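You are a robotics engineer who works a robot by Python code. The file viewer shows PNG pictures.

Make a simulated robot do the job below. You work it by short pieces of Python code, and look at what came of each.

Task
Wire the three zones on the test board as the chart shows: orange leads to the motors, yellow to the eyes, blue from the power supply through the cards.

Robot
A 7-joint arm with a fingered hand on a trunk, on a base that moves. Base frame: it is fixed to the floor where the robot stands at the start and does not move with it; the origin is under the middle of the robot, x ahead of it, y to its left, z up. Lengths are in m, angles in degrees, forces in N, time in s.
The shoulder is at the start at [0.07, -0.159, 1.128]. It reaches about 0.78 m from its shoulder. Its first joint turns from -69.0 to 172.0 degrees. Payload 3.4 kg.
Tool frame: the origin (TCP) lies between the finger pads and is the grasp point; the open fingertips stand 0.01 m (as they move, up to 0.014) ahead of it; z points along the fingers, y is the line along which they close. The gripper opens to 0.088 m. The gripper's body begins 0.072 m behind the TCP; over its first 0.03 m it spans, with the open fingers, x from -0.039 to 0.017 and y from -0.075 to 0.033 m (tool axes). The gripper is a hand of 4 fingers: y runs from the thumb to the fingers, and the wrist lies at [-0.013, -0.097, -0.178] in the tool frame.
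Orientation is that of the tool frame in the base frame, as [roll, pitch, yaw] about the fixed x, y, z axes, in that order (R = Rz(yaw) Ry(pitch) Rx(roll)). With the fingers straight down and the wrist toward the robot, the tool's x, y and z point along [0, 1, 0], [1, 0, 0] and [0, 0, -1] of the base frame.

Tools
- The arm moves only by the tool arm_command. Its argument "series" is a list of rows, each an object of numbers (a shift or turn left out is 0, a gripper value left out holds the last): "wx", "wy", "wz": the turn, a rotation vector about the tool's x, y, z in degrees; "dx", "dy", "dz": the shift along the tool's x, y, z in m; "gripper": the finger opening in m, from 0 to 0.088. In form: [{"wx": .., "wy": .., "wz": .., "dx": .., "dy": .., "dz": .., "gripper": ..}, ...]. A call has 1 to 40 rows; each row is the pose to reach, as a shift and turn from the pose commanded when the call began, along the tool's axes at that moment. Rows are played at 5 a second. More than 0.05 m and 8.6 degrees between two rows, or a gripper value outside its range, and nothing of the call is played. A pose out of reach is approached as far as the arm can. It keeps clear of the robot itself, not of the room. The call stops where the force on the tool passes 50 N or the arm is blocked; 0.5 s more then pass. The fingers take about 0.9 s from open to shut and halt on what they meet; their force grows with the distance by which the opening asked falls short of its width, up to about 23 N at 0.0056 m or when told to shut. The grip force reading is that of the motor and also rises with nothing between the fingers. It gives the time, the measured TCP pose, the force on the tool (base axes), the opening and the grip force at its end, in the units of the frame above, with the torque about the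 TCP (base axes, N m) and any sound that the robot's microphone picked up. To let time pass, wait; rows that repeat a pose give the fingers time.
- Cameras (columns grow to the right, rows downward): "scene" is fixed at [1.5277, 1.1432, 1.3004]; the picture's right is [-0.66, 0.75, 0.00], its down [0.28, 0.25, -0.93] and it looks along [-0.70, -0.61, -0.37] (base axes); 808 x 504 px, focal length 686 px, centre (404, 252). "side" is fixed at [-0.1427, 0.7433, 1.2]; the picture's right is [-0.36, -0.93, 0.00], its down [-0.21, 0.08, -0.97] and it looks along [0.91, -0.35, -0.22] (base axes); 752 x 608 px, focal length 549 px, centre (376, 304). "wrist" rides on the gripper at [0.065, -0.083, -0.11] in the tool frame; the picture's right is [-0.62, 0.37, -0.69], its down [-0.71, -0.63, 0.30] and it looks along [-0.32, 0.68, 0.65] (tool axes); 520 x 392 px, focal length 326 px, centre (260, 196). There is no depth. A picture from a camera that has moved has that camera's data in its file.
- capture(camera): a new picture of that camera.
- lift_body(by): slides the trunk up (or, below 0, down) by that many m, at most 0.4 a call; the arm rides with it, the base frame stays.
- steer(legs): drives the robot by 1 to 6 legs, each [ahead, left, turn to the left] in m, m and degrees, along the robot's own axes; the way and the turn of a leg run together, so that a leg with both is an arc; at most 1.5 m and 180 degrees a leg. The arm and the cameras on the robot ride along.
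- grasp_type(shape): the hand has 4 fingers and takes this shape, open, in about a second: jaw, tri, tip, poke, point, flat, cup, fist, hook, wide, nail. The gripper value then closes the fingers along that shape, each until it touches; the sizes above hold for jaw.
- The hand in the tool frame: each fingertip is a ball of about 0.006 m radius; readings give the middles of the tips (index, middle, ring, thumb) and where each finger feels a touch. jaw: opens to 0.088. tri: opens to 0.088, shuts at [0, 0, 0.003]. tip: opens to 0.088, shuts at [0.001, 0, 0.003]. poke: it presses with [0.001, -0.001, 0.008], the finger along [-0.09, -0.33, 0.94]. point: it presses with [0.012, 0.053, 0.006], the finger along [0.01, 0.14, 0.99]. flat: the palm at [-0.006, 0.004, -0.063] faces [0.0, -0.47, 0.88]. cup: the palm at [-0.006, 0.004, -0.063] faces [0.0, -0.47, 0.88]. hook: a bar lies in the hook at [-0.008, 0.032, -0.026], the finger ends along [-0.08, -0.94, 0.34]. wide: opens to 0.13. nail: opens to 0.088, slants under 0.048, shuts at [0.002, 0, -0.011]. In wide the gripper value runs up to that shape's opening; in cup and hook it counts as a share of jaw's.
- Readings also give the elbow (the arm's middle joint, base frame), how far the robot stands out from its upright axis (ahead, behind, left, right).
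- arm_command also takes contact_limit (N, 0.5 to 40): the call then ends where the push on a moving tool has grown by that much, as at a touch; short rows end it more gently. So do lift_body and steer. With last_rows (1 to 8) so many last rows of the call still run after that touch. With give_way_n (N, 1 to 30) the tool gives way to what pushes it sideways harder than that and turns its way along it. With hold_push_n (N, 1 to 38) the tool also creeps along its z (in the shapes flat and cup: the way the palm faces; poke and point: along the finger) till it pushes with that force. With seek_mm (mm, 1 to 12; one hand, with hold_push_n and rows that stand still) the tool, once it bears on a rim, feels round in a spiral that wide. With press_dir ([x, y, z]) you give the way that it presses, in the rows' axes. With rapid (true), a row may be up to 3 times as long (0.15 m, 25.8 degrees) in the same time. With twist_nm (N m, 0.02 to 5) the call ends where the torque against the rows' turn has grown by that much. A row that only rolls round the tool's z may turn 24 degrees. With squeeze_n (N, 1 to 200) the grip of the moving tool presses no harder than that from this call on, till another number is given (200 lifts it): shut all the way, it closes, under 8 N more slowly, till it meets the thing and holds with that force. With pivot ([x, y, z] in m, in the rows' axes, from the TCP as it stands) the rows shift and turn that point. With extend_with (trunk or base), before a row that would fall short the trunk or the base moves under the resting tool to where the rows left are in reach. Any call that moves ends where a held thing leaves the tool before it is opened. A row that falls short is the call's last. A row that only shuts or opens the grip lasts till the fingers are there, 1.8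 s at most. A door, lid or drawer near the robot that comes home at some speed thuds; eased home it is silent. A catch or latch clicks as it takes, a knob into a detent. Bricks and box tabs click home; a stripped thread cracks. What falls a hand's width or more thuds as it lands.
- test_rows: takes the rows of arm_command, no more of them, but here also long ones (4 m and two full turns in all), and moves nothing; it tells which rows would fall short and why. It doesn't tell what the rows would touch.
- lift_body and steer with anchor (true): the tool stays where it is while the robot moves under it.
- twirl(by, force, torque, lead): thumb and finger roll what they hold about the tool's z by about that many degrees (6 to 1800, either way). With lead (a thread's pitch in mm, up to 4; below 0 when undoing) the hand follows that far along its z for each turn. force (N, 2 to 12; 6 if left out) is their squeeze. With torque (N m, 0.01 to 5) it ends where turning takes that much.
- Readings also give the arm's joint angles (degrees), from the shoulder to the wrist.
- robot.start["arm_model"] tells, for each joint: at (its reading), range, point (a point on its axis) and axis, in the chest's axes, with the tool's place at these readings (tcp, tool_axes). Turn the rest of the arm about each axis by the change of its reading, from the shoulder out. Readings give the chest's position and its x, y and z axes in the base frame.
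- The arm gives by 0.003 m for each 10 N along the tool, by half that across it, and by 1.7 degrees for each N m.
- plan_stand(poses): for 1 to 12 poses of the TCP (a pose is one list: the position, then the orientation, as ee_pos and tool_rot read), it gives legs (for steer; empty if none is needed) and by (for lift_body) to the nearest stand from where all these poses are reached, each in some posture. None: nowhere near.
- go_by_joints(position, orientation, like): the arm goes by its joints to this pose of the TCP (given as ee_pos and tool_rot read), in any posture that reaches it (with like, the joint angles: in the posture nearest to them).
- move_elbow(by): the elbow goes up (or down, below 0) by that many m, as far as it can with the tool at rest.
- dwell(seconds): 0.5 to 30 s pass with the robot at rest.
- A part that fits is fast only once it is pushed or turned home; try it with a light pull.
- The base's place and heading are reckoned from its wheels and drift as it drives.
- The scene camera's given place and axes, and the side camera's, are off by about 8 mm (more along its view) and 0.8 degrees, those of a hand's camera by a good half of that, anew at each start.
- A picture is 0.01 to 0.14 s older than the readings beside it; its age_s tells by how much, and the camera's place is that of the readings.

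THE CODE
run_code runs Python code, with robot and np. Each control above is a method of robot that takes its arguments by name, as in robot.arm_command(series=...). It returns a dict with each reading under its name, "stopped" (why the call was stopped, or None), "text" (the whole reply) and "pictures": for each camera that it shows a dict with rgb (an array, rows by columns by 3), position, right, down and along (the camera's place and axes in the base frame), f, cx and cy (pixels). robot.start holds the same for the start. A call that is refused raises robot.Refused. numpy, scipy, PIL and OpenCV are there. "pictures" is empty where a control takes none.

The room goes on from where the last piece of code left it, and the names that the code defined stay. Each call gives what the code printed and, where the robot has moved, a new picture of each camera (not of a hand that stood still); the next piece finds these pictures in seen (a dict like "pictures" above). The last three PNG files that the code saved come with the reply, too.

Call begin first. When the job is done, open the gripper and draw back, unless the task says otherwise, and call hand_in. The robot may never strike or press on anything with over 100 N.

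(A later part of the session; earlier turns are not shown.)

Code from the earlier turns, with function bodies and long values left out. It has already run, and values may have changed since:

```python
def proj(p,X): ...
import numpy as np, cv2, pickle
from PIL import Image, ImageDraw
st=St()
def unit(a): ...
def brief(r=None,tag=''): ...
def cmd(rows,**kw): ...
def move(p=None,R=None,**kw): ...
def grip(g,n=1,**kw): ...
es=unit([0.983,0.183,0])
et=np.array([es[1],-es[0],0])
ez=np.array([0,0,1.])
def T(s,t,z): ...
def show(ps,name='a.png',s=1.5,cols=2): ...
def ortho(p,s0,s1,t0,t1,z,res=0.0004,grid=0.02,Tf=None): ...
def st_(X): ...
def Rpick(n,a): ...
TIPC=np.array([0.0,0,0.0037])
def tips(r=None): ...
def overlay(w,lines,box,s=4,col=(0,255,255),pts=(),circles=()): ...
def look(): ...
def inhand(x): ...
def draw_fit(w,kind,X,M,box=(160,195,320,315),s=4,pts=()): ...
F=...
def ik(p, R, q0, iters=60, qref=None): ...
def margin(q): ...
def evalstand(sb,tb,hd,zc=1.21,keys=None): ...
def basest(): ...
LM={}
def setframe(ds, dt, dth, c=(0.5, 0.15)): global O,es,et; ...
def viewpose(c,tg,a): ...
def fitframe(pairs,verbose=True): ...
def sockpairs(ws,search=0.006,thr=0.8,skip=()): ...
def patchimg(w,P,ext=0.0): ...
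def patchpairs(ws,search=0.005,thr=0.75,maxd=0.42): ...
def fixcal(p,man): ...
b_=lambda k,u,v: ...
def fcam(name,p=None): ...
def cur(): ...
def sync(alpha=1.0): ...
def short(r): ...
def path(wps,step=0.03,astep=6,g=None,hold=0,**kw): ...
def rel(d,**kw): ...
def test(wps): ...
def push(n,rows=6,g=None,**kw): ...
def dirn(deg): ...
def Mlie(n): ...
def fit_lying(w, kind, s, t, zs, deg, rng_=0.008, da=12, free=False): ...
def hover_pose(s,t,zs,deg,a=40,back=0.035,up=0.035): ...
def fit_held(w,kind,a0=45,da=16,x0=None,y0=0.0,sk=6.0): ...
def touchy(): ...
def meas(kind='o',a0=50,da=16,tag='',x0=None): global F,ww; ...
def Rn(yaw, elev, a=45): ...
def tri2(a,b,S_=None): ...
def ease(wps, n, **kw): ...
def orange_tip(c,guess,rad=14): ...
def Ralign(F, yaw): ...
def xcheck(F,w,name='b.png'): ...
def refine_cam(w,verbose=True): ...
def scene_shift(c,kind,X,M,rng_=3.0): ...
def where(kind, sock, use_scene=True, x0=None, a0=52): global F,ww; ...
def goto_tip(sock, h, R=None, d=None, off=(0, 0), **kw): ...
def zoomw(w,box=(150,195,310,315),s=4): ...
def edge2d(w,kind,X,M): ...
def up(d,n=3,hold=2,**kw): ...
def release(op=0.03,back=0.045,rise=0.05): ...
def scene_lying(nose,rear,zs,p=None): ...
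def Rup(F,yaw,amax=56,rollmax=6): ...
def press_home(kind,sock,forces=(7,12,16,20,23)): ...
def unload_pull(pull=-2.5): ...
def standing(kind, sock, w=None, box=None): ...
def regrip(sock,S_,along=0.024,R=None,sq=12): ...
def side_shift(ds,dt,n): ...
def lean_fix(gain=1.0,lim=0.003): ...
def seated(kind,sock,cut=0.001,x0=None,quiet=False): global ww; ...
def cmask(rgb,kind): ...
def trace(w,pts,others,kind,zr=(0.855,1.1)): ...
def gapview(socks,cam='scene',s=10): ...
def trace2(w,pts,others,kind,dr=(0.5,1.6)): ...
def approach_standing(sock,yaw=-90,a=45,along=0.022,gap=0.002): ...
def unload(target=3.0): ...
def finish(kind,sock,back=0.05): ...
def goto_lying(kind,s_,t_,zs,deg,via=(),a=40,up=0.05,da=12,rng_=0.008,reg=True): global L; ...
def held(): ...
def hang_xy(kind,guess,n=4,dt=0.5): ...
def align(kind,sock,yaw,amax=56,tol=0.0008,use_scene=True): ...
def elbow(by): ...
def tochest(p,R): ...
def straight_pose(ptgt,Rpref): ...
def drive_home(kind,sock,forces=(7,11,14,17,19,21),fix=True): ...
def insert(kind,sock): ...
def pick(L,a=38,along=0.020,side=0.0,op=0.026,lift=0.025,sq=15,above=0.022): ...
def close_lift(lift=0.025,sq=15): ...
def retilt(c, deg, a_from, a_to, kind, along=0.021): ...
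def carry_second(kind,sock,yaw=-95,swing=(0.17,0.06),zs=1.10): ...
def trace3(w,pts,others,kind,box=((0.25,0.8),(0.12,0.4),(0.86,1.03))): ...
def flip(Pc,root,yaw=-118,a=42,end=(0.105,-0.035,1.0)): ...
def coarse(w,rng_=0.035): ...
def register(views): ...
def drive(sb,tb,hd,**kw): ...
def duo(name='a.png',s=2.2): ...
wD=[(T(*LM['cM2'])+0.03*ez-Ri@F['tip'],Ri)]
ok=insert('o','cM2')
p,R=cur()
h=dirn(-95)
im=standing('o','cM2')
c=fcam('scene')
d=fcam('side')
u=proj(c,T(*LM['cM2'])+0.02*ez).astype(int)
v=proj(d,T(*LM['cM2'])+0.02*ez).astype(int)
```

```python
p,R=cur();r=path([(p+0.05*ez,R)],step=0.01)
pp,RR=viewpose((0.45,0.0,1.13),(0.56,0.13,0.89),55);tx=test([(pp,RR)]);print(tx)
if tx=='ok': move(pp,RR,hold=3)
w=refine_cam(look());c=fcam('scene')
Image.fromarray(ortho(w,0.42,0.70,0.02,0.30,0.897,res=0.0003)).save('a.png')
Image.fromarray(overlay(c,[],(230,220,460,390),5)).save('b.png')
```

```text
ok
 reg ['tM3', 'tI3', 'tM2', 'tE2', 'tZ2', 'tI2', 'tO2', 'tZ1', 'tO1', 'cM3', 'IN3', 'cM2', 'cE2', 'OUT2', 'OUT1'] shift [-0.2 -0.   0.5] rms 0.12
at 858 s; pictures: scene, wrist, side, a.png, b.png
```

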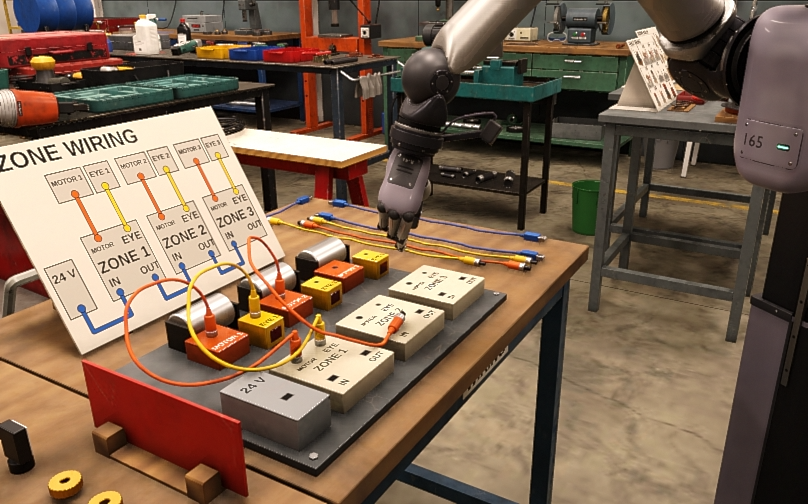

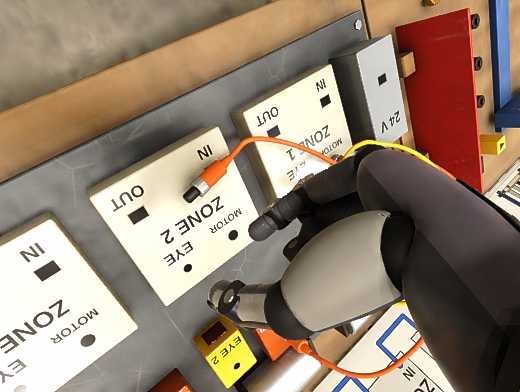

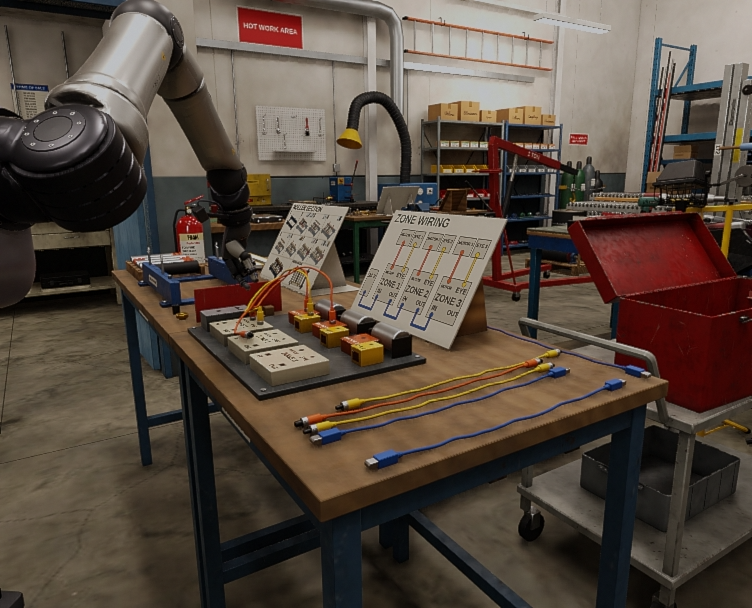

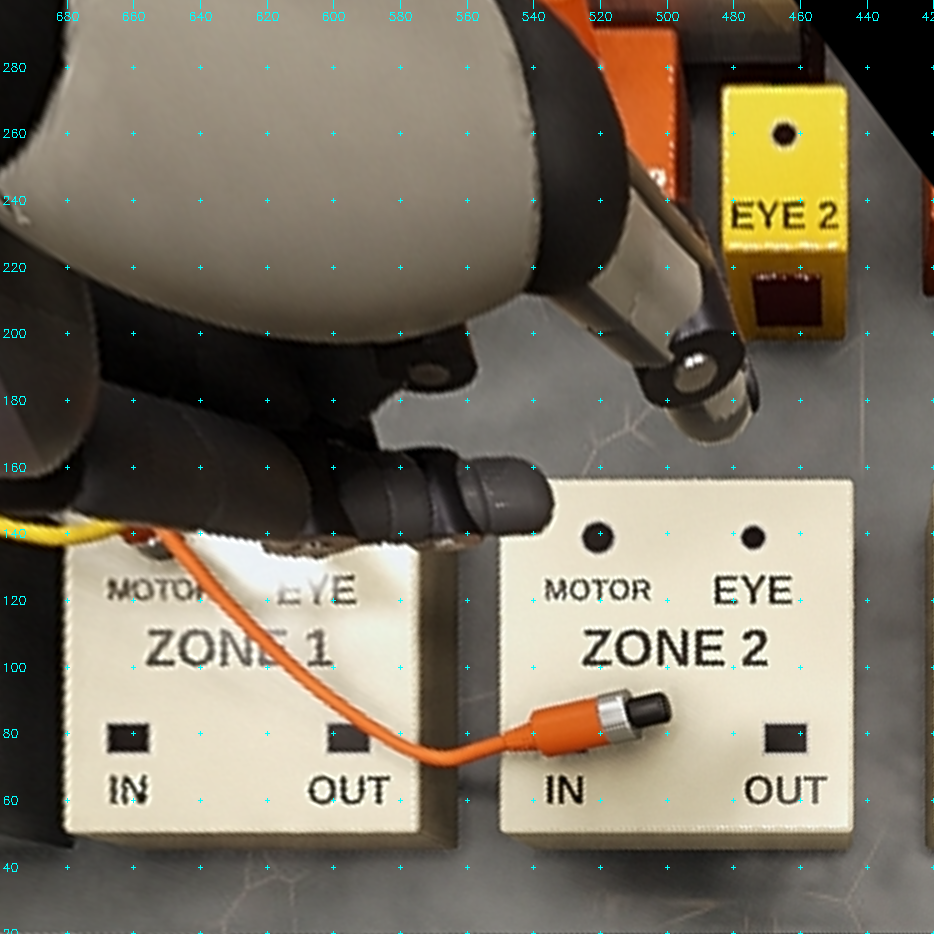

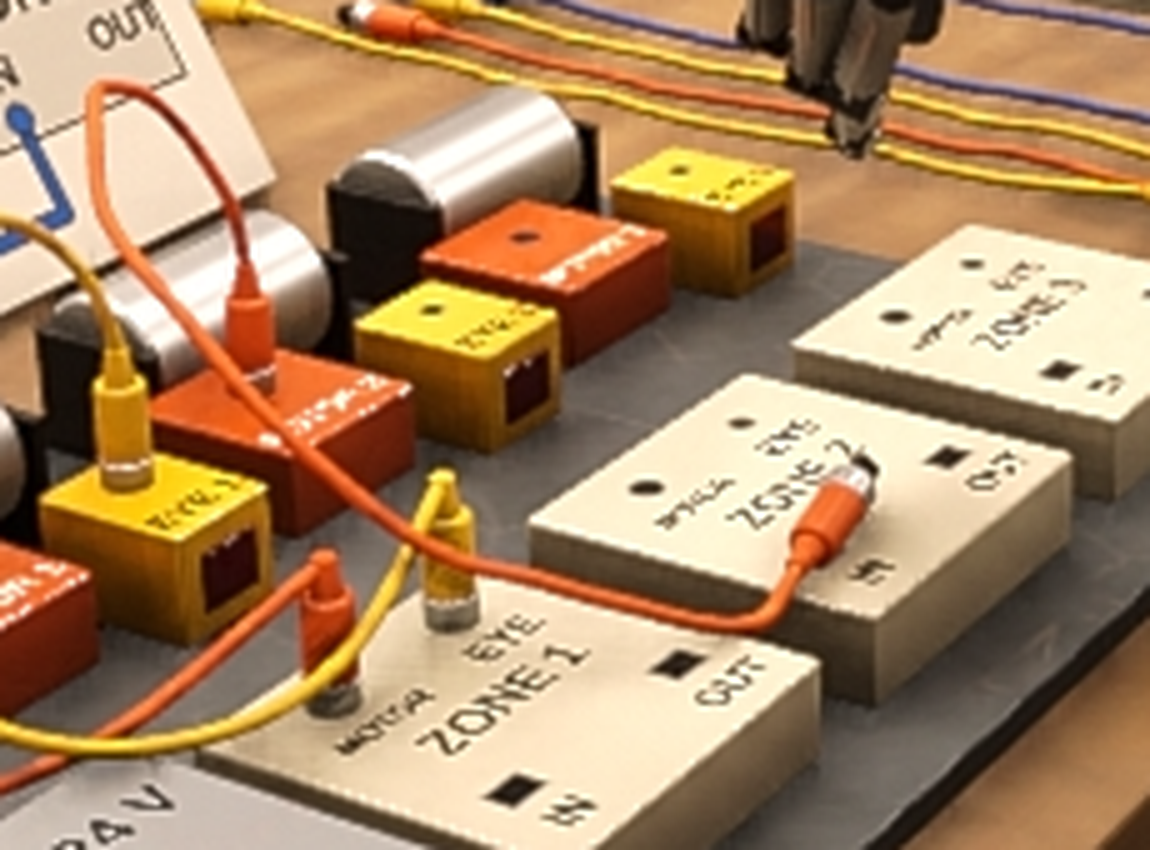

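```python
L=fit_lying(w,'o',0.527,0.083,0.89,168,rng_=0.008,da=12,free=True);print(st_(L['X']),np.array([es,et,ez])@L['n'])
c=fcam('scene');d=fcam('side');ims=[L['im']]
for cam in(c,d):
    u=proj(cam,L['X']-0.01*L['n']).astype(int);ims.append(draw_fit(cam,'o',L['X'],L['M'],(u[0]-24,u[1]-20,u[0]+24,u[1]+20),10))
print([i.shape for i in ims]);show(ims,s=1,cols=3)
cc=L['X']-0.021*L['n']
for a_ in(90,80,70,60):
    R=Rpick(unit(L['n']*[1,1,0]),a_)
    print(a_,test([(T(0.50,0.08,1.03),Rpick(dirn(-130),88)),(cc-R@TIPC+0.05*ez,R),(cc-R@TIPC,R)])[:250])
```

```text
lying [524.7  82.5 171.2   9.9  -0.1   0.5] score 111
[0.5091 0.0849 0.8998] [-0.9737  0.15    0.1717]
[(400, 480, 3), (400, 480, 3), (400, 480, 3)]
90 would fall short: row 2, 3 (row 2: the arm is stretched; short by 0.014 m and 9.0 degrees; no clear posture reaches the last pose from here; it does with the base 0.1 m ahead and 0.0 to the left; it does with the tool turned by [-28.0, -11.0, 0.0] de
80 would fall short: row 2, 3 (row 2: the arm is stretched; short by 0.028 m and 20.0 degrees; no clear posture reaches the last pose from here; it does with the base 0.1 m ahead and 0.0 to the left; it does with the tool turned by [-11.0, -28.0, 4.0] d
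70 would fall short: row 2, 3 (row 2: the arm is stretched; short by 0.039 m and 27.0 degrees; no clear posture reaches the last pose from here; it does with the base 0.1 m ahead and 0.0 to the left and the trunk moved by -0.15; with extend_with the rob
60 would fall short: row 2, 3 (row 2: the arm is stretched; short by 0.046 m and 34.0 degrees; no clear posture reaches the last pose from here; it does with the base 0.2 m ahead and 0.0 to the left; with extend_with the robot looks for a place from whi
at 858 s; pictures: scene, wrist, side, a.png
```

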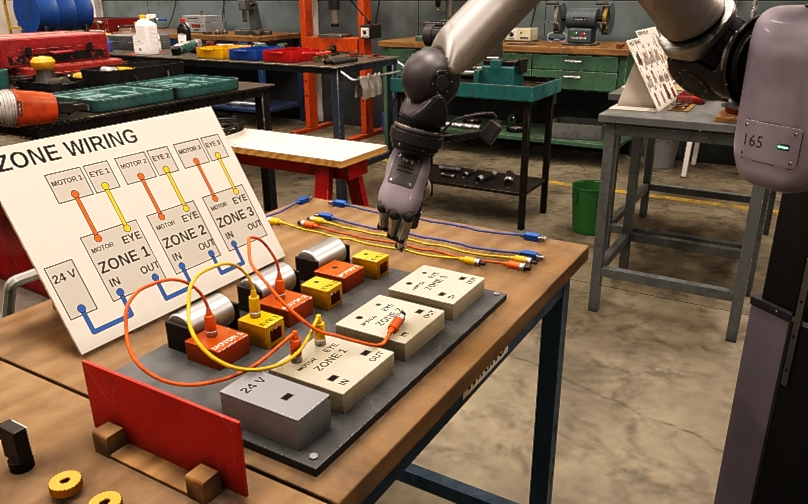

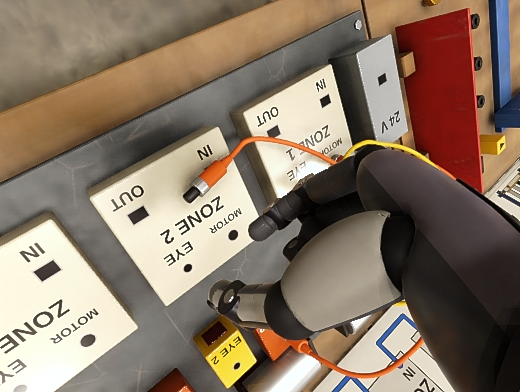

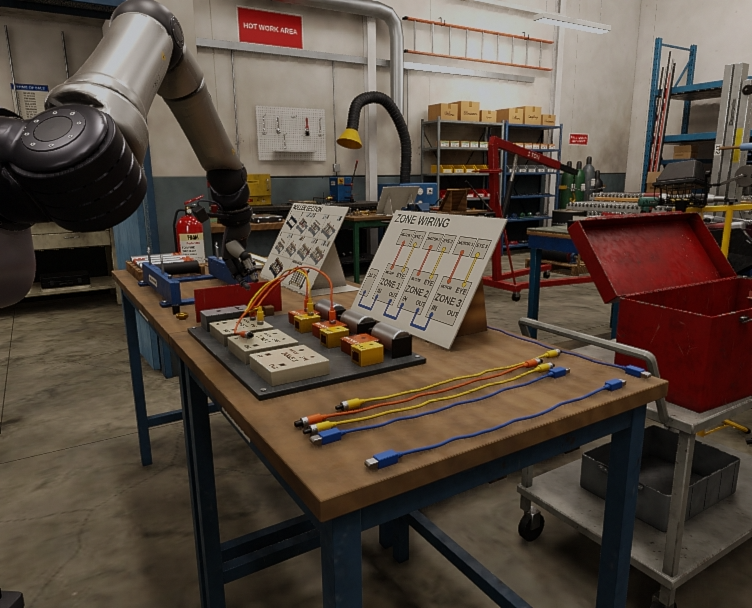

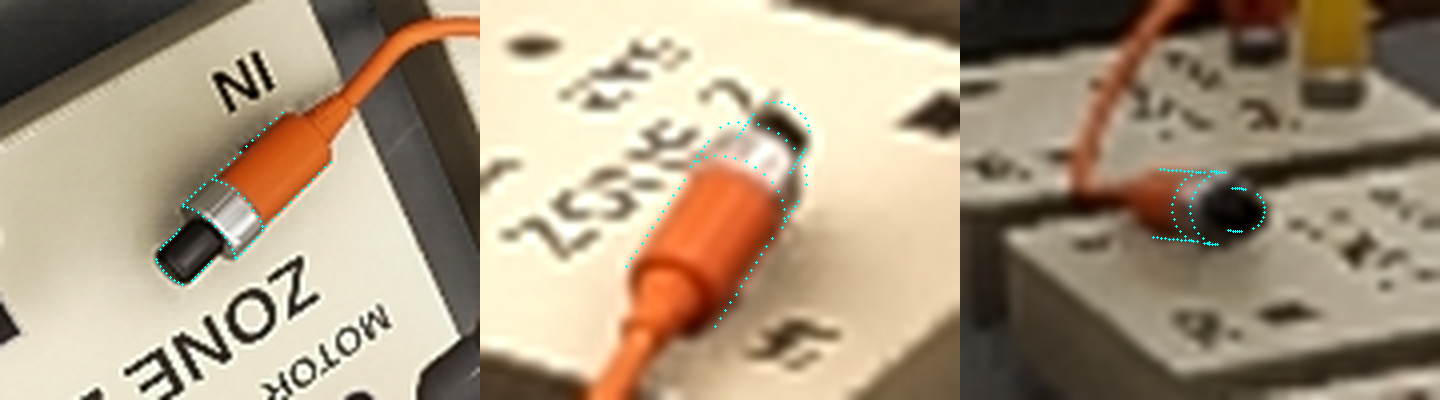

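```python
cc=L['X']-0.019*L['n'];n_=unit(L['n']*[1,1,0]);cl=T(0.50,0.088,0.897)
for a_ in(100,105,110):
    R=Rpick(n_,a_);R2=Rpick(dirn(-95),a_);R3=Rpick(dirn(-95),43)
    w1=[(T(0.50,0.08,1.0),Rpick(dirn(-130),a_)),(cc-R@TIPC+0.05*ez,R),(cc-R@TIPC,R)]
    w2=[(cc-R@TIPC+0.025*ez,R),(cl-R2@TIPC+0.02*ez,R2),(cl-R2@TIPC,R2),(cl-R3@TIPC,R3)]
    print(a_,test(w1)[:250],'|',test(w1+w2)[:250])
```

```text
100 ok | ok
105 ok | ok
110 ok | ok
at 858 s; pictures: scene, wrist, side
```

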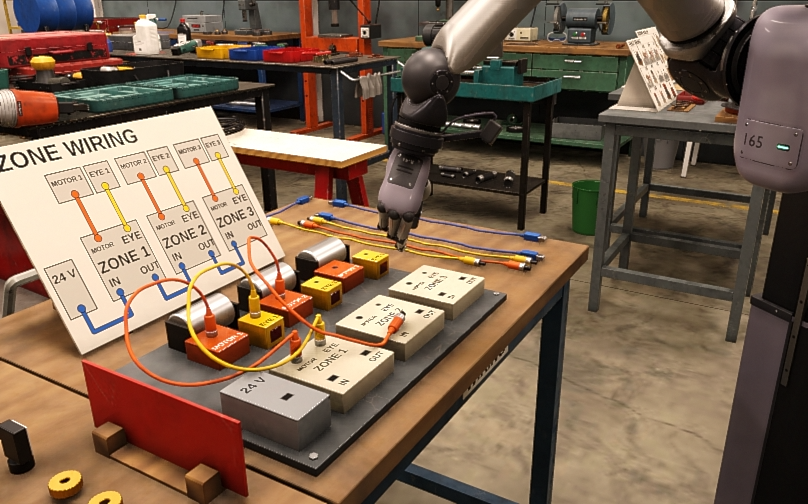

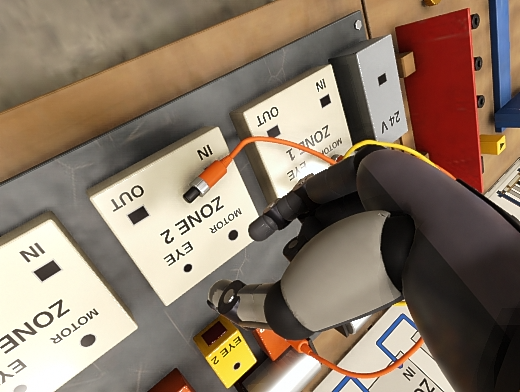

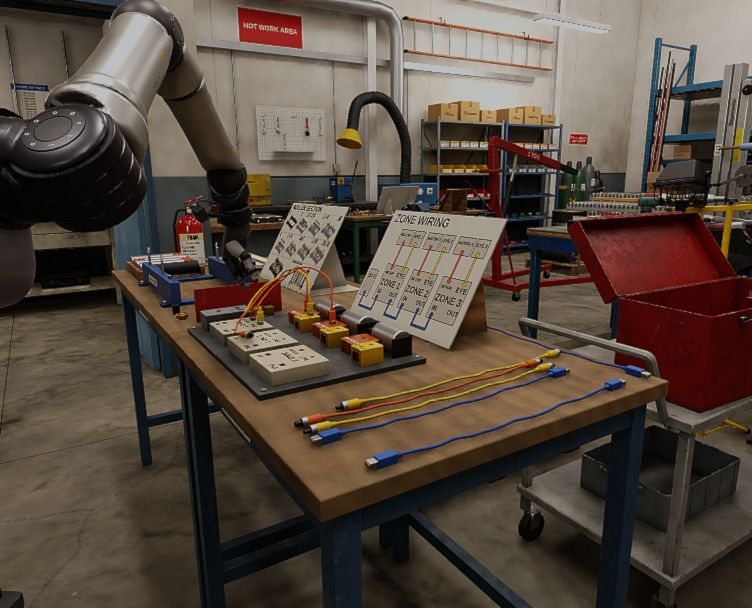

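```python
a_=102;R=Rpick(n_,a_)
r=path([(T(0.50,0.08,1.0),Rpick(dirn(-130),a_)),(cc-R@TIPC+0.045*ez,R)],hold=3);brief()
w=refine_cam(look());L2=fit_lying(w,'o',0.5247,0.0825,0.89,171,rng_=0.004,da=6,free=True);print(st_(L2['X']),np.array([es,et,ez])@L2['n']);show([L2['im']],s=1)
```

```text
p [0.9522, 0.6453, 0.9462] [-179.9, 12.0, -157.3] F [0.6, 0.8, -0.9] w 0.0286 0.1 q [92, 17, 39, 30, -9, -90, -143]  {'mean force': [-0.25, -0.23, 0.56]}
 reg ['tI3', 'tM2', 'tE2', 'tO2', 'IN3', 'cM2', 'OUT2'] shift [ 0.2 -0.1 -0.3] rms 0.36
lying [524.6  83.6 171.1   6.7   1.7  -0.7] score 97
[0.5089 0.0861 0.9007] [-0.9812  0.1543  0.1159]
at 862 s; pictures: scene, wrist, side, a.png
```

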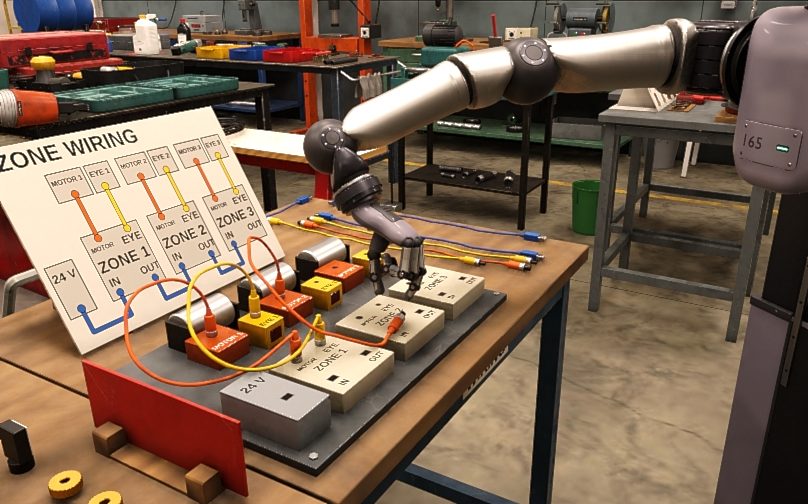

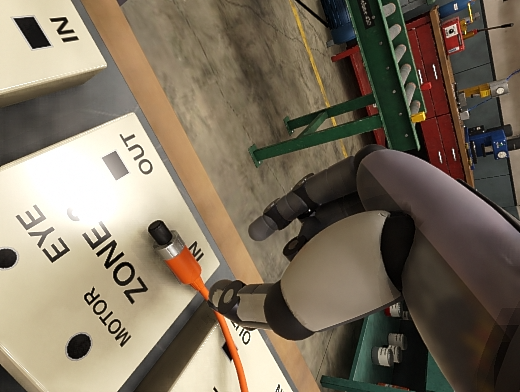

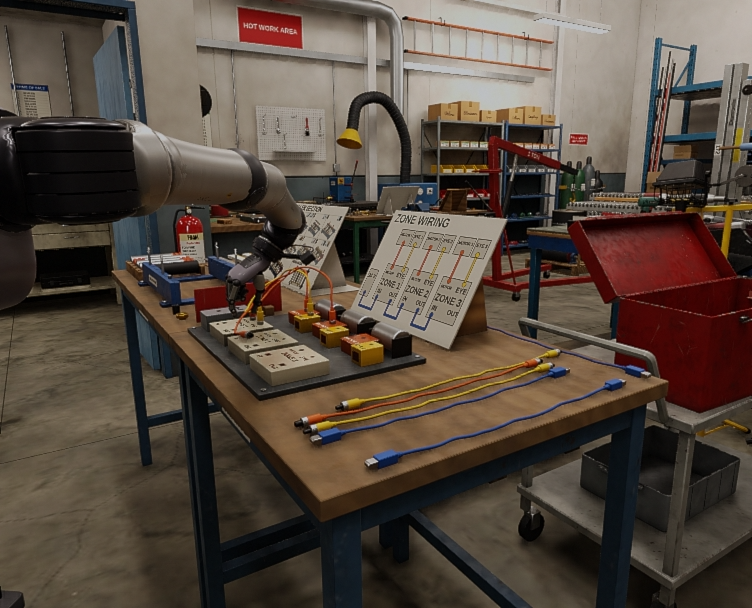

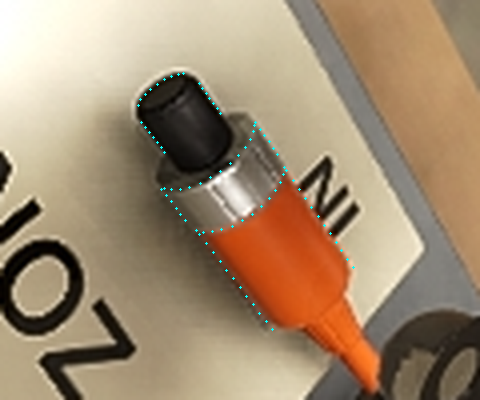

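```python
Lp=dict(L2);Lp['n']=unit(L2['n']*[1,1,0]);b=(st_(L2['X'])+st_(L['X']))/2;Lp['X']=T(b[0],b[1],0.8972)
ok=pick(Lp,a=102,along=0.019,lift=0.015,sq=12);print(ok)
if ok: meas('o',a0=108)
```

```text
down [-0.0004  0.0006] [0.16, -0.12, 0.78] [True, False, False, True]
lifted 0.0052 5.7 [[0.0009, 0.0054, 0.0047], None, None, [0.0003, -0.0079, 0.0028]]
True
 [113.8  -2.8   0.   19.3  -1.3  -0.7] 91 tip [0.4972 0.0838 0.9147] n s,t,z [-0.973  0.101  0.205]
at 872 s; pictures: scene, wrist, side
```

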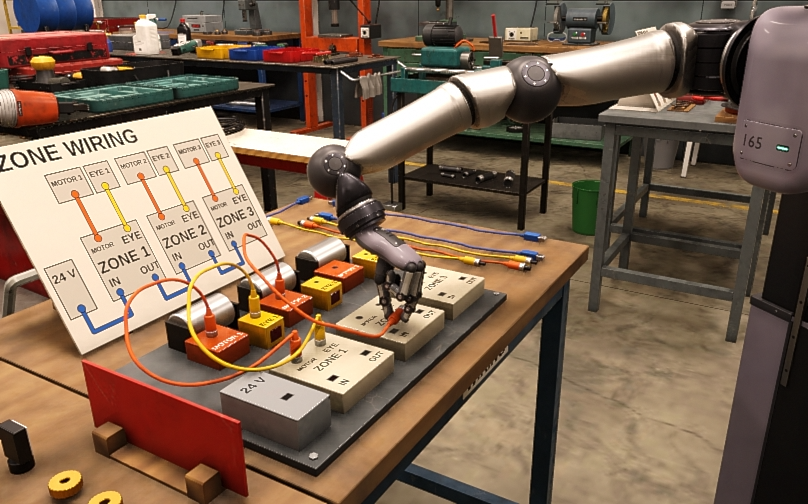

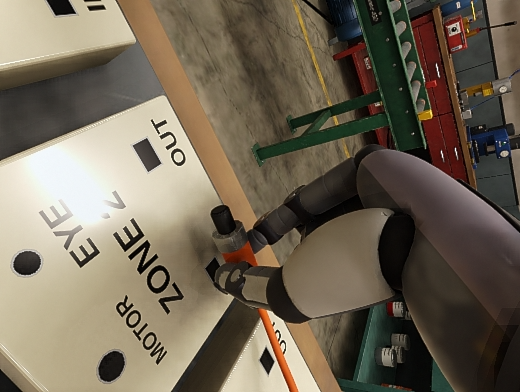

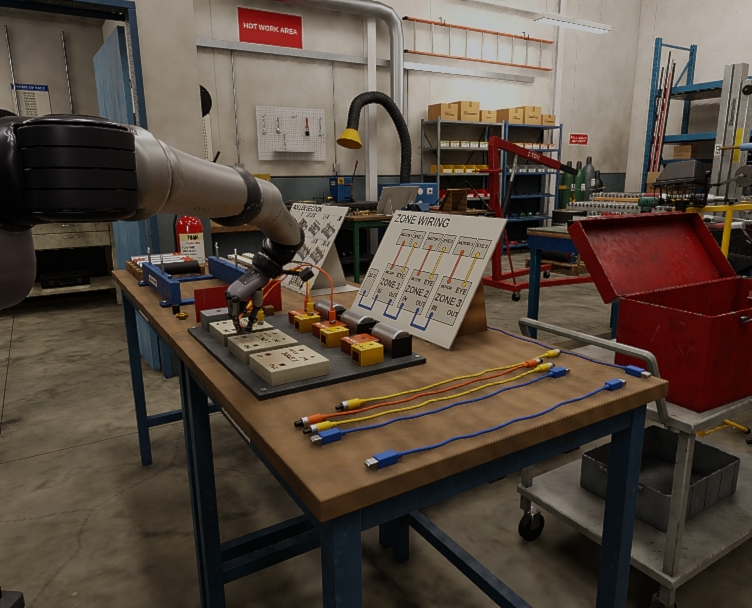

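```python
R2=Rpick(dirn(-95),102);cl=T(0.50,0.085,0.897)
wps=[(T(0.515,0.085,0.925),Rpick(dirn(-150),102)),(cl-R2@TIPC+0.02*ez,R2)];print(test(wps))
r=ease(wps,20,hold=2);print(held());meas('o',x0=F['x'],a0=F['x'][0])
c=fcam('scene');Image.fromarray(overlay(c,[],(230,200,460,390),4)).save('b.png')
```

```text
ok
True
 [112.1   2.2   0.   18.2  -1.4  -0.1] 120 tip [0.497  0.0559 0.9197] n s,t,z [-0.124 -0.978  0.168]
at 876 s; pictures: scene, wrist, side, b.png
```

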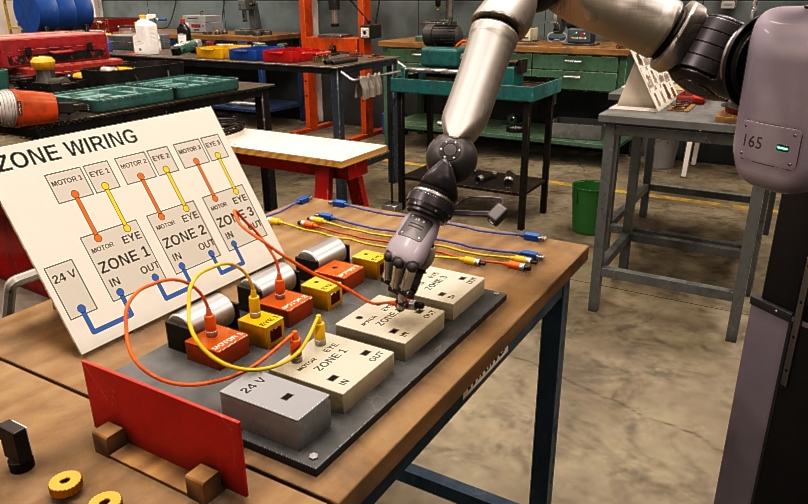

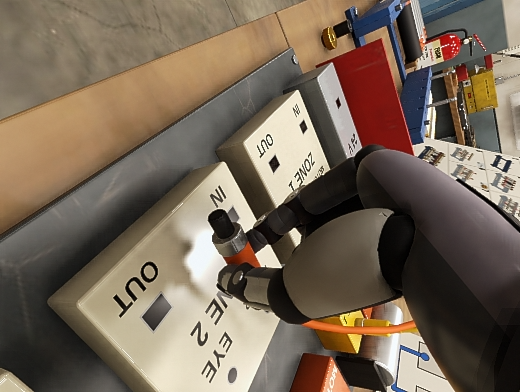

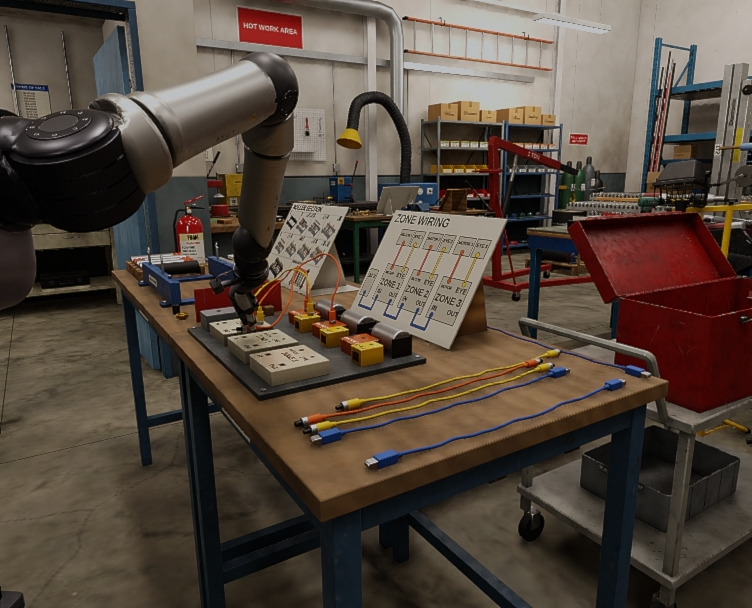

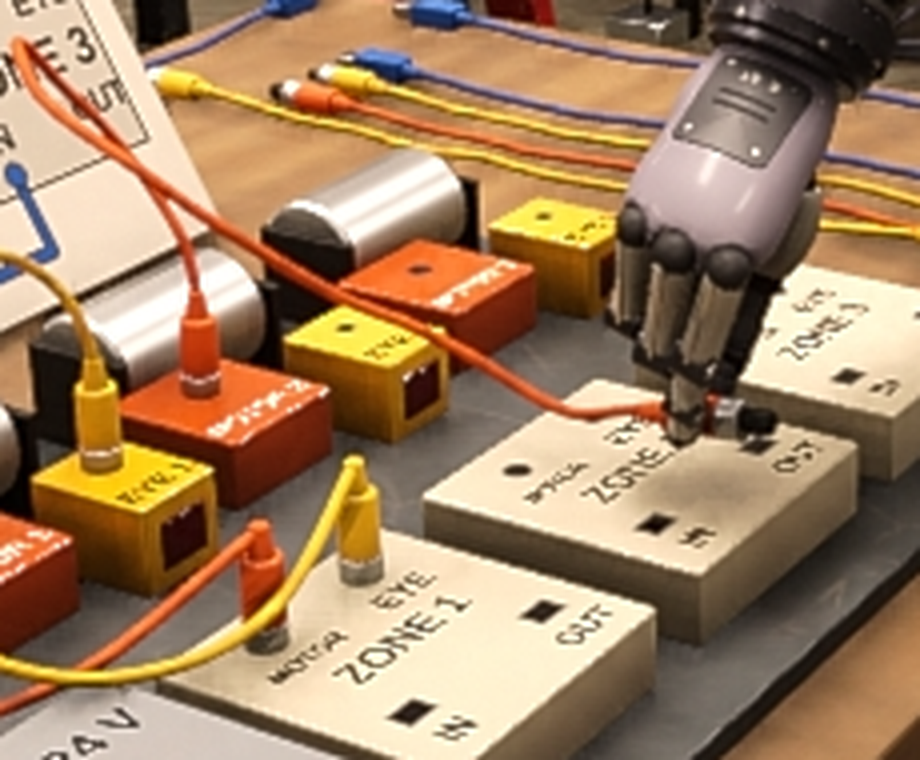

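```python
n=dirn(-95);R=Rpick(n,102)
r=path([(cl-R@TIPC+0.004*ez,R)],step=0.006)
r=push(1.5,8);print('laid',np.round(tips()[[0,3],2]-0.897,4),r['mean force'])
r=cmd([{'gripper':0.0}]*3,squeeze_n=2.5);sync();print(r['gripper_width'],r['gripper_force']);meas('o',x0=F['x'],a0=F['x'][0]);ims=[]
p,R=cur();c0=p+R@TIPC;print(st_(c0))
for aa in(88,74):
    R2=Rpick(n,aa);r=path([(c0-R2@TIPC,R2)],astep=4,hold=2,contact_limit=6);print(aa,r['stopped'],r['mean force'],r['gripper_width'],held())
    meas('o',a0=aa+8,da=20);ims.append(look()['rgb'][150:330,150:330])
    if r['stopped'] or not held(): break
show(ims,s=3)
```

```text
laid [0.0013 0.0014] [0.09, 0.02, 0.36]
0.0071 3.1
 [108.8   3.    0.3  18.5  -0.9  -0.7] 96 tip [0.496  0.0565 0.9004] n s,t,z [-0.142 -0.984  0.11 ]
[0.5007 0.0852 0.8982]
88 None [0.03, 0.18, 2.32] 0.0051 True
 [92.9  5.5  0.7 18.3 -1.1 -1. ] 90 tip [0.4939 0.0565 0.8995] n s,t,z [-0.178 -0.98   0.088]
74 None [0.29, -0.73, 0.89] 0.005 True
 [83.6  4.3  0.6 18.5 -1.1 -1.3] 109 tip [0.4946 0.0564 0.9024] n s,t,z [-0.157 -0.973  0.168]
at 884 s; pictures: scene, wrist, side, a.png
```

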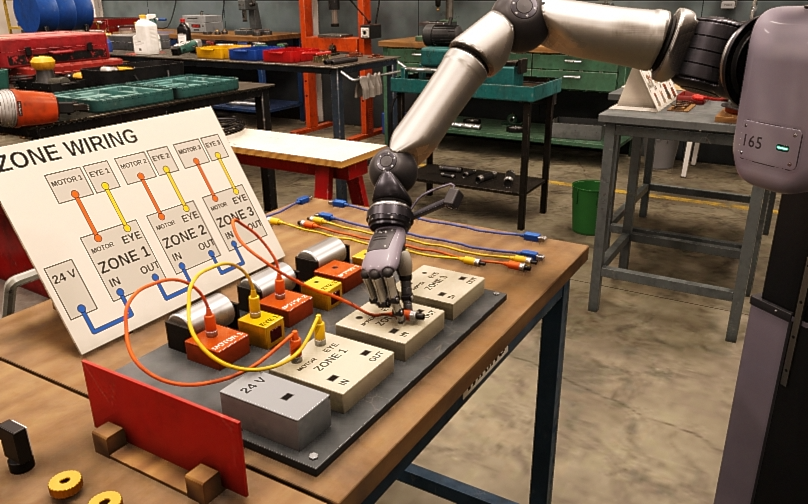

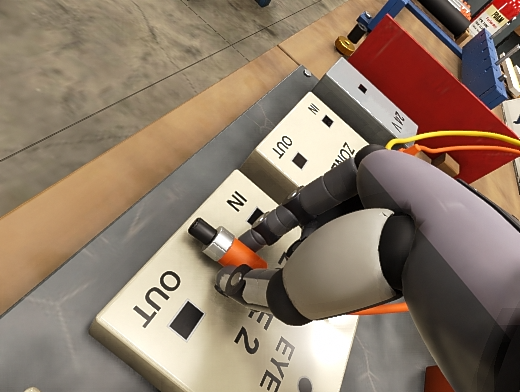

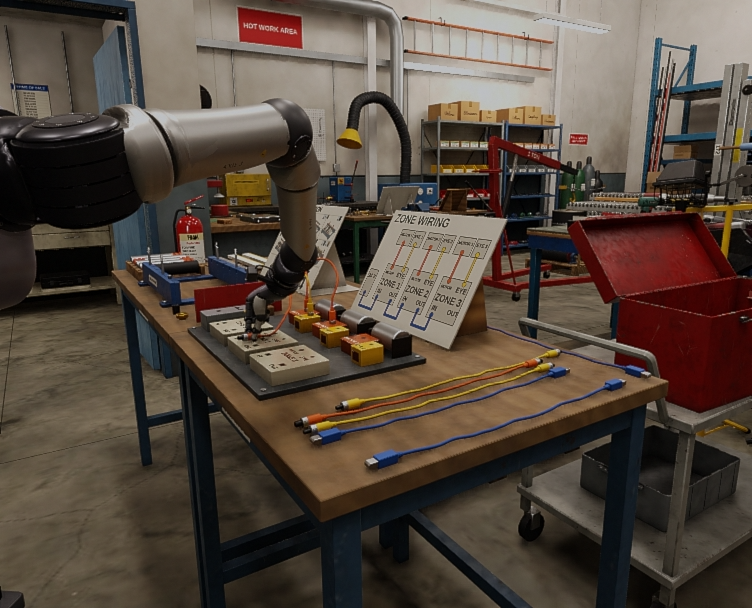

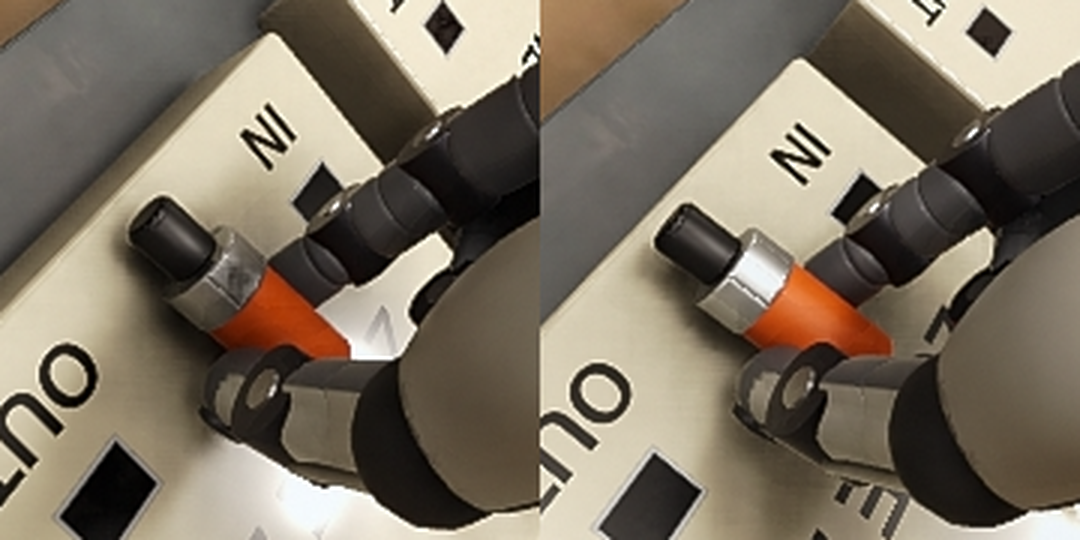

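```python
ims=[];c0=c0-0.0004*ez
for aa in(60,48,39):
    R2=Rpick(n,aa);tx=test([(c0-R2@TIPC,R2)])
    if tx!='ok': print(tx);break
    r=path([(c0-R2@TIPC,R2)],astep=4,hold=2,contact_limit=6);print(aa,r['stopped'],r['mean force'],r['gripper_width'],held(),r.get('touch'))
    meas('o',a0=aa+8,da=20);ims.append(look()['rgb'][150:330,150:330])
    if r['stopped'] or not held(): break
show(ims,s=2.6,cols=3)
```

```text
60 None [-0.26, -0.72, 3.06] 0.005 True [[-0.0004, 0.0061, 0.0052], None, None, [0.0004, -0.0097, 0.0056]]
 [72.5  6.5 -0.1 19.3 -1.2 -1.1] 102 tip [0.4938 0.0573 0.9033] n s,t,z [-0.197 -0.955  0.22 ]
48 None [-0.36, -0.78, 2.6] 0.005 True [[0.0007, 0.0062, 0.0049], None, None, [0.0008, -0.0086, 0.0031]]
 [60.   5.  -0.4 19.5 -1.1 -0.8] 100 tip [0.495  0.0572 0.9039] n s,t,z [-0.168 -0.963  0.21 ]
39 None [0.22, -0.13, 1.44] 0.005 True [[0.0008, 0.006, 0.0038], None, None, [0.0013, -0.0077, 0.003]]
 [50.   5.5 -0.2 19.3 -0.9 -0.7] 97 tip [0.495  0.0547 0.9024] n s,t,z [-0.18  -0.97   0.161]
at 888 s; pictures: scene, wrist, side, a.png
```

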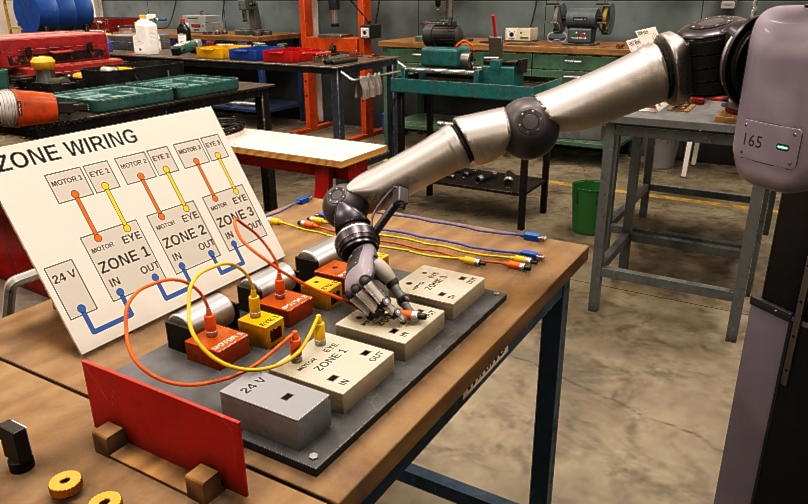

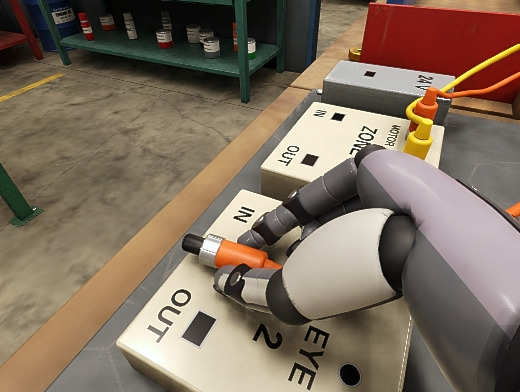

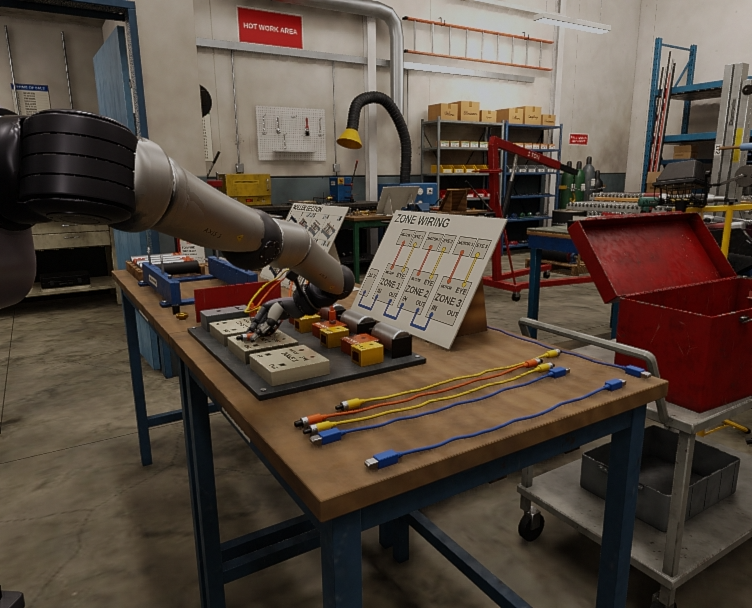

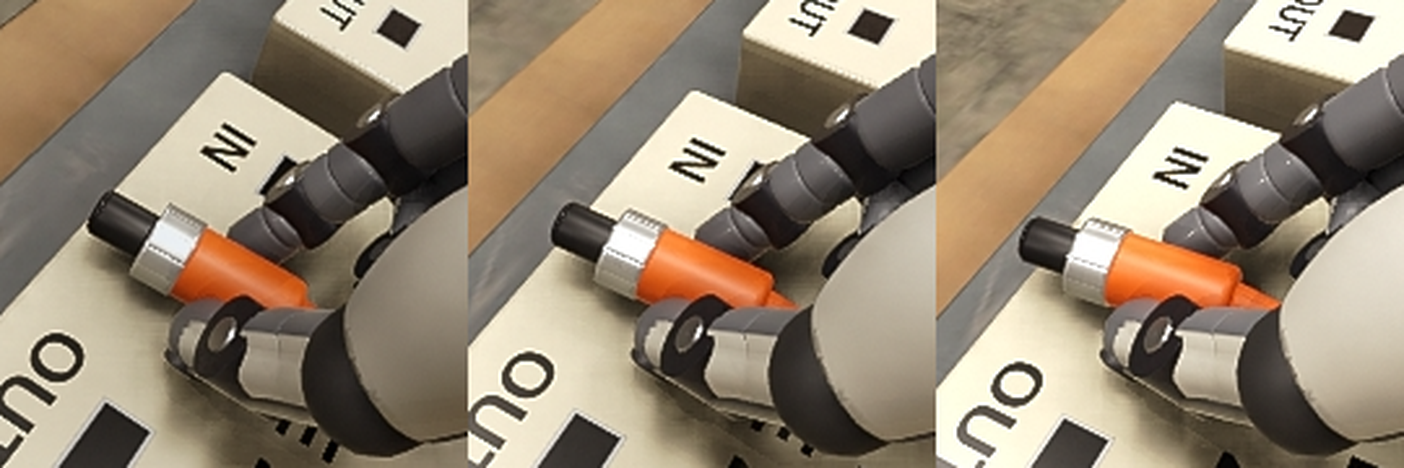

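```python
r=cmd([{'gripper':0.0}]*3,squeeze_n=8);r=rel([0,0,0.012],step=0.005);r=cmd([{'gripper':0.0}]*3,squeeze_n=14);print(r['gripper_width'],r['gripper_force'],held())
meas('o',x0=F['x'],a0=F['x'][0]);a=F['x'][0];Ri=Rup(F,-95)
wps=[(T(0.505,0.09,0.95),Rn(-95,-10,a)),(T(0.52,0.11,0.985),Rn(-95,-50,a)),(T(0.525,0.13,0.98),Ri),(T(*LM['cM2'])+0.03*ez-Ri@F['tip'],Ri)]
tx=test(wps+[(T(*LM['cM2'])-0.012*ez-Ri@F['tip'],Ri)]);print(tx)
if tx=='ok' and held():
    r=ease(wps,32,hold=3);brief();where('o','cM2',x0=F['x'],a0=F['x'][0]);show([st.im],s=1)
```

```text
0.0071 6.4 True
 [60.2  8.1 -0.1 18.5 -0.5 -0.2] 93 tip [0.4927 0.0583 0.9178] n s,t,z [-0.222 -0.917  0.331]
ok
 p [0.9637, 0.589, 0.9513] [169.4, 56.5, 99.9] F [0.2, 0.0, 0.5] w 0.0064 6.0 q [118, 9, 7, 104, 5, 55, -77]  {'mean force': [-0.39, 0.03, -0.52], 'touch': [[0.0005, 0.0069, 0.004], None, None, [0.0013, -0.0076, 0.0035]]}
 reg ['tM2', 'tE2', 'tZ2', 'tI2', 'bM2', 'tM1', 'tE1', 'tZ1', 'cM2', 'cE2', 'IN2', 'IN1', 'OUT1', '24V'] shift [-0.5 -1.  -0.1] rms 0.24
 scene shift [-1.9  0. ] q 1.22
 fit [58.6  6.3 -0.2 19.  -0.2 -0. ] 94 | tip-socket mm [-0.6 -1.5 29.9] -> [ 0.3 -0.1 29.7] | lean s,t [-0.6 -1.4] | cam z 0.949
at 898 s; pictures: scene, wrist, side, a.png
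```

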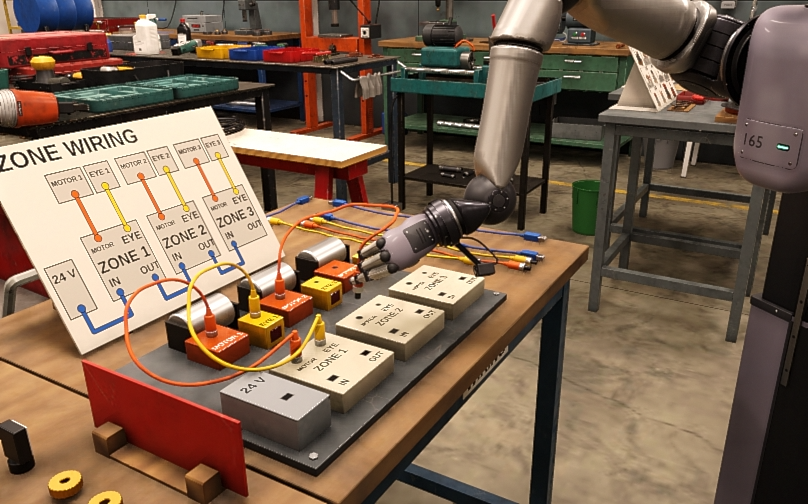

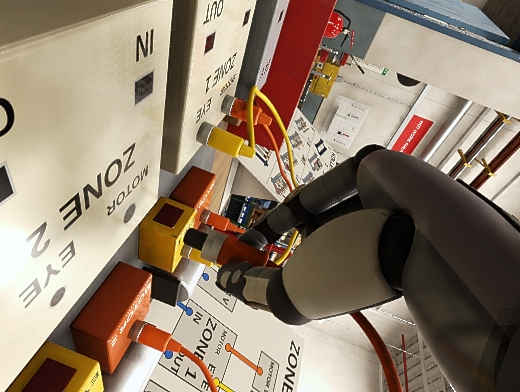

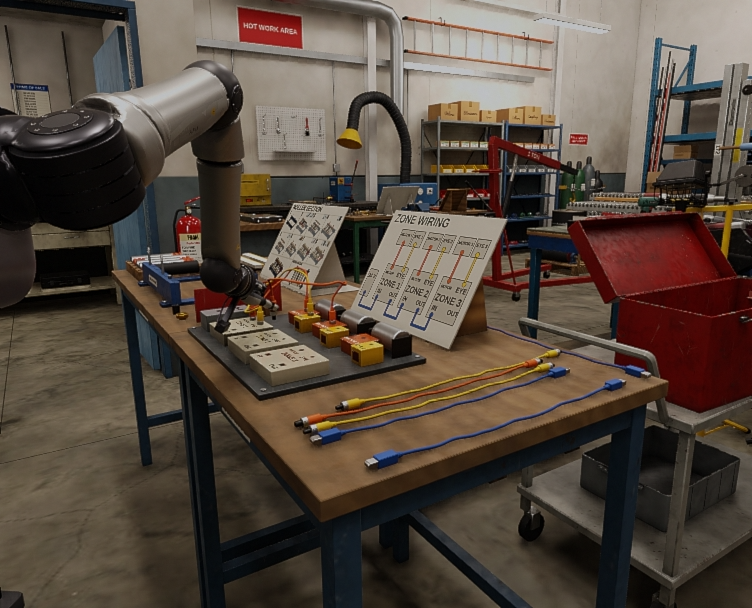

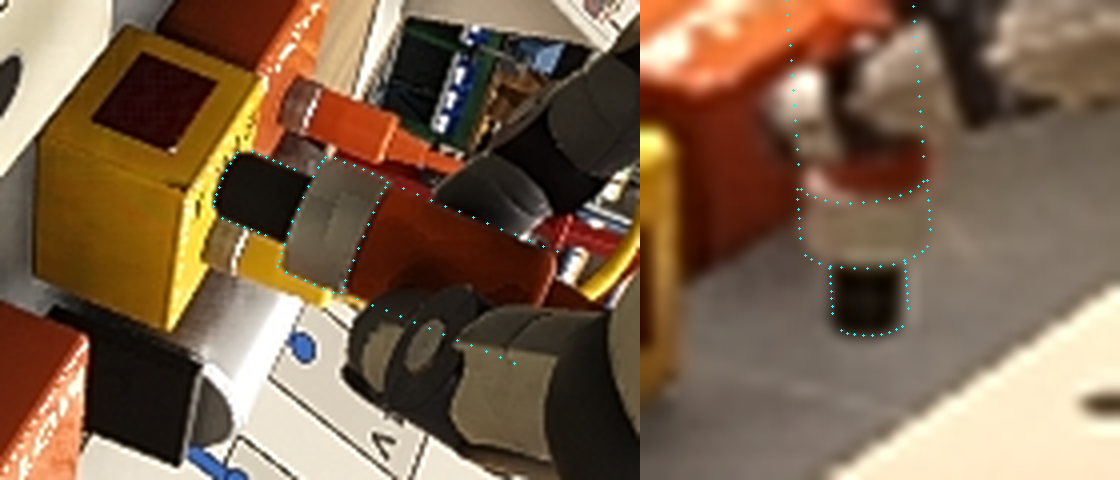

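```python
ok=align('o','cM2',-95);print(ok,F['x'])
if ok and abs(F['x'][4])<2.5: ok=insert('o','cM2');print(ok)
```

```text
reg ['tM2', 'tE2', 'tZ2', 'tI2', 'tO2', 'tM1', 'tE1', 'tZ1', 'tO1', 'cM2', 'cE2', 'IN2', 'OUT2', 'IN1', 'OUT1', '24V'] shift [-0.6 -1.1 -0.2] rms 0.64
 scene shift [-2.2 -0.2] q 1.32
 fit [59.1  5.9  0.  19.  -0.1 -0.3] 86 | tip-socket mm [-0.8 -1.8  9.2] -> [ 0.4 -0.2  8.9] | lean s,t [-0.3 -2.1] | cam z 0.928
 reg ['tM2', 'tE2', 'tZ2', 'tI2', 'tO2', 'tM1', 'tE1', 'tZ1', 'tO1', 'cM2', 'cE2', 'IN2', 'OUT2', 'IN1', 'OUT1'] shift [ 0.6 -0.7  0.4] rms 0.46
 scene shift [-2.9 -0.2] q 1.25
 fit [61.1  6.3  0.  19.1 -0.3 -0.4] 91 | tip-socket mm [-1.7 -2.1  5.4] -> [-0.2 -0.   5. ] | lean s,t [-0.8 -4.1] | cam z 0.925
True [61.1333  6.254   0.0282 19.1099 -0.2767 -0.4362]
3.5 N [-0.13, 0.37, 2.22] 
   fit [53.5  4.8 -0.1 16.9  0.1 -0.1] 68 | gap 10.4 off [0.2 0.1] | lean [1.4 3.5]
on the rim
False
at 904 s; pictures: scene, wrist, side, a.png
```

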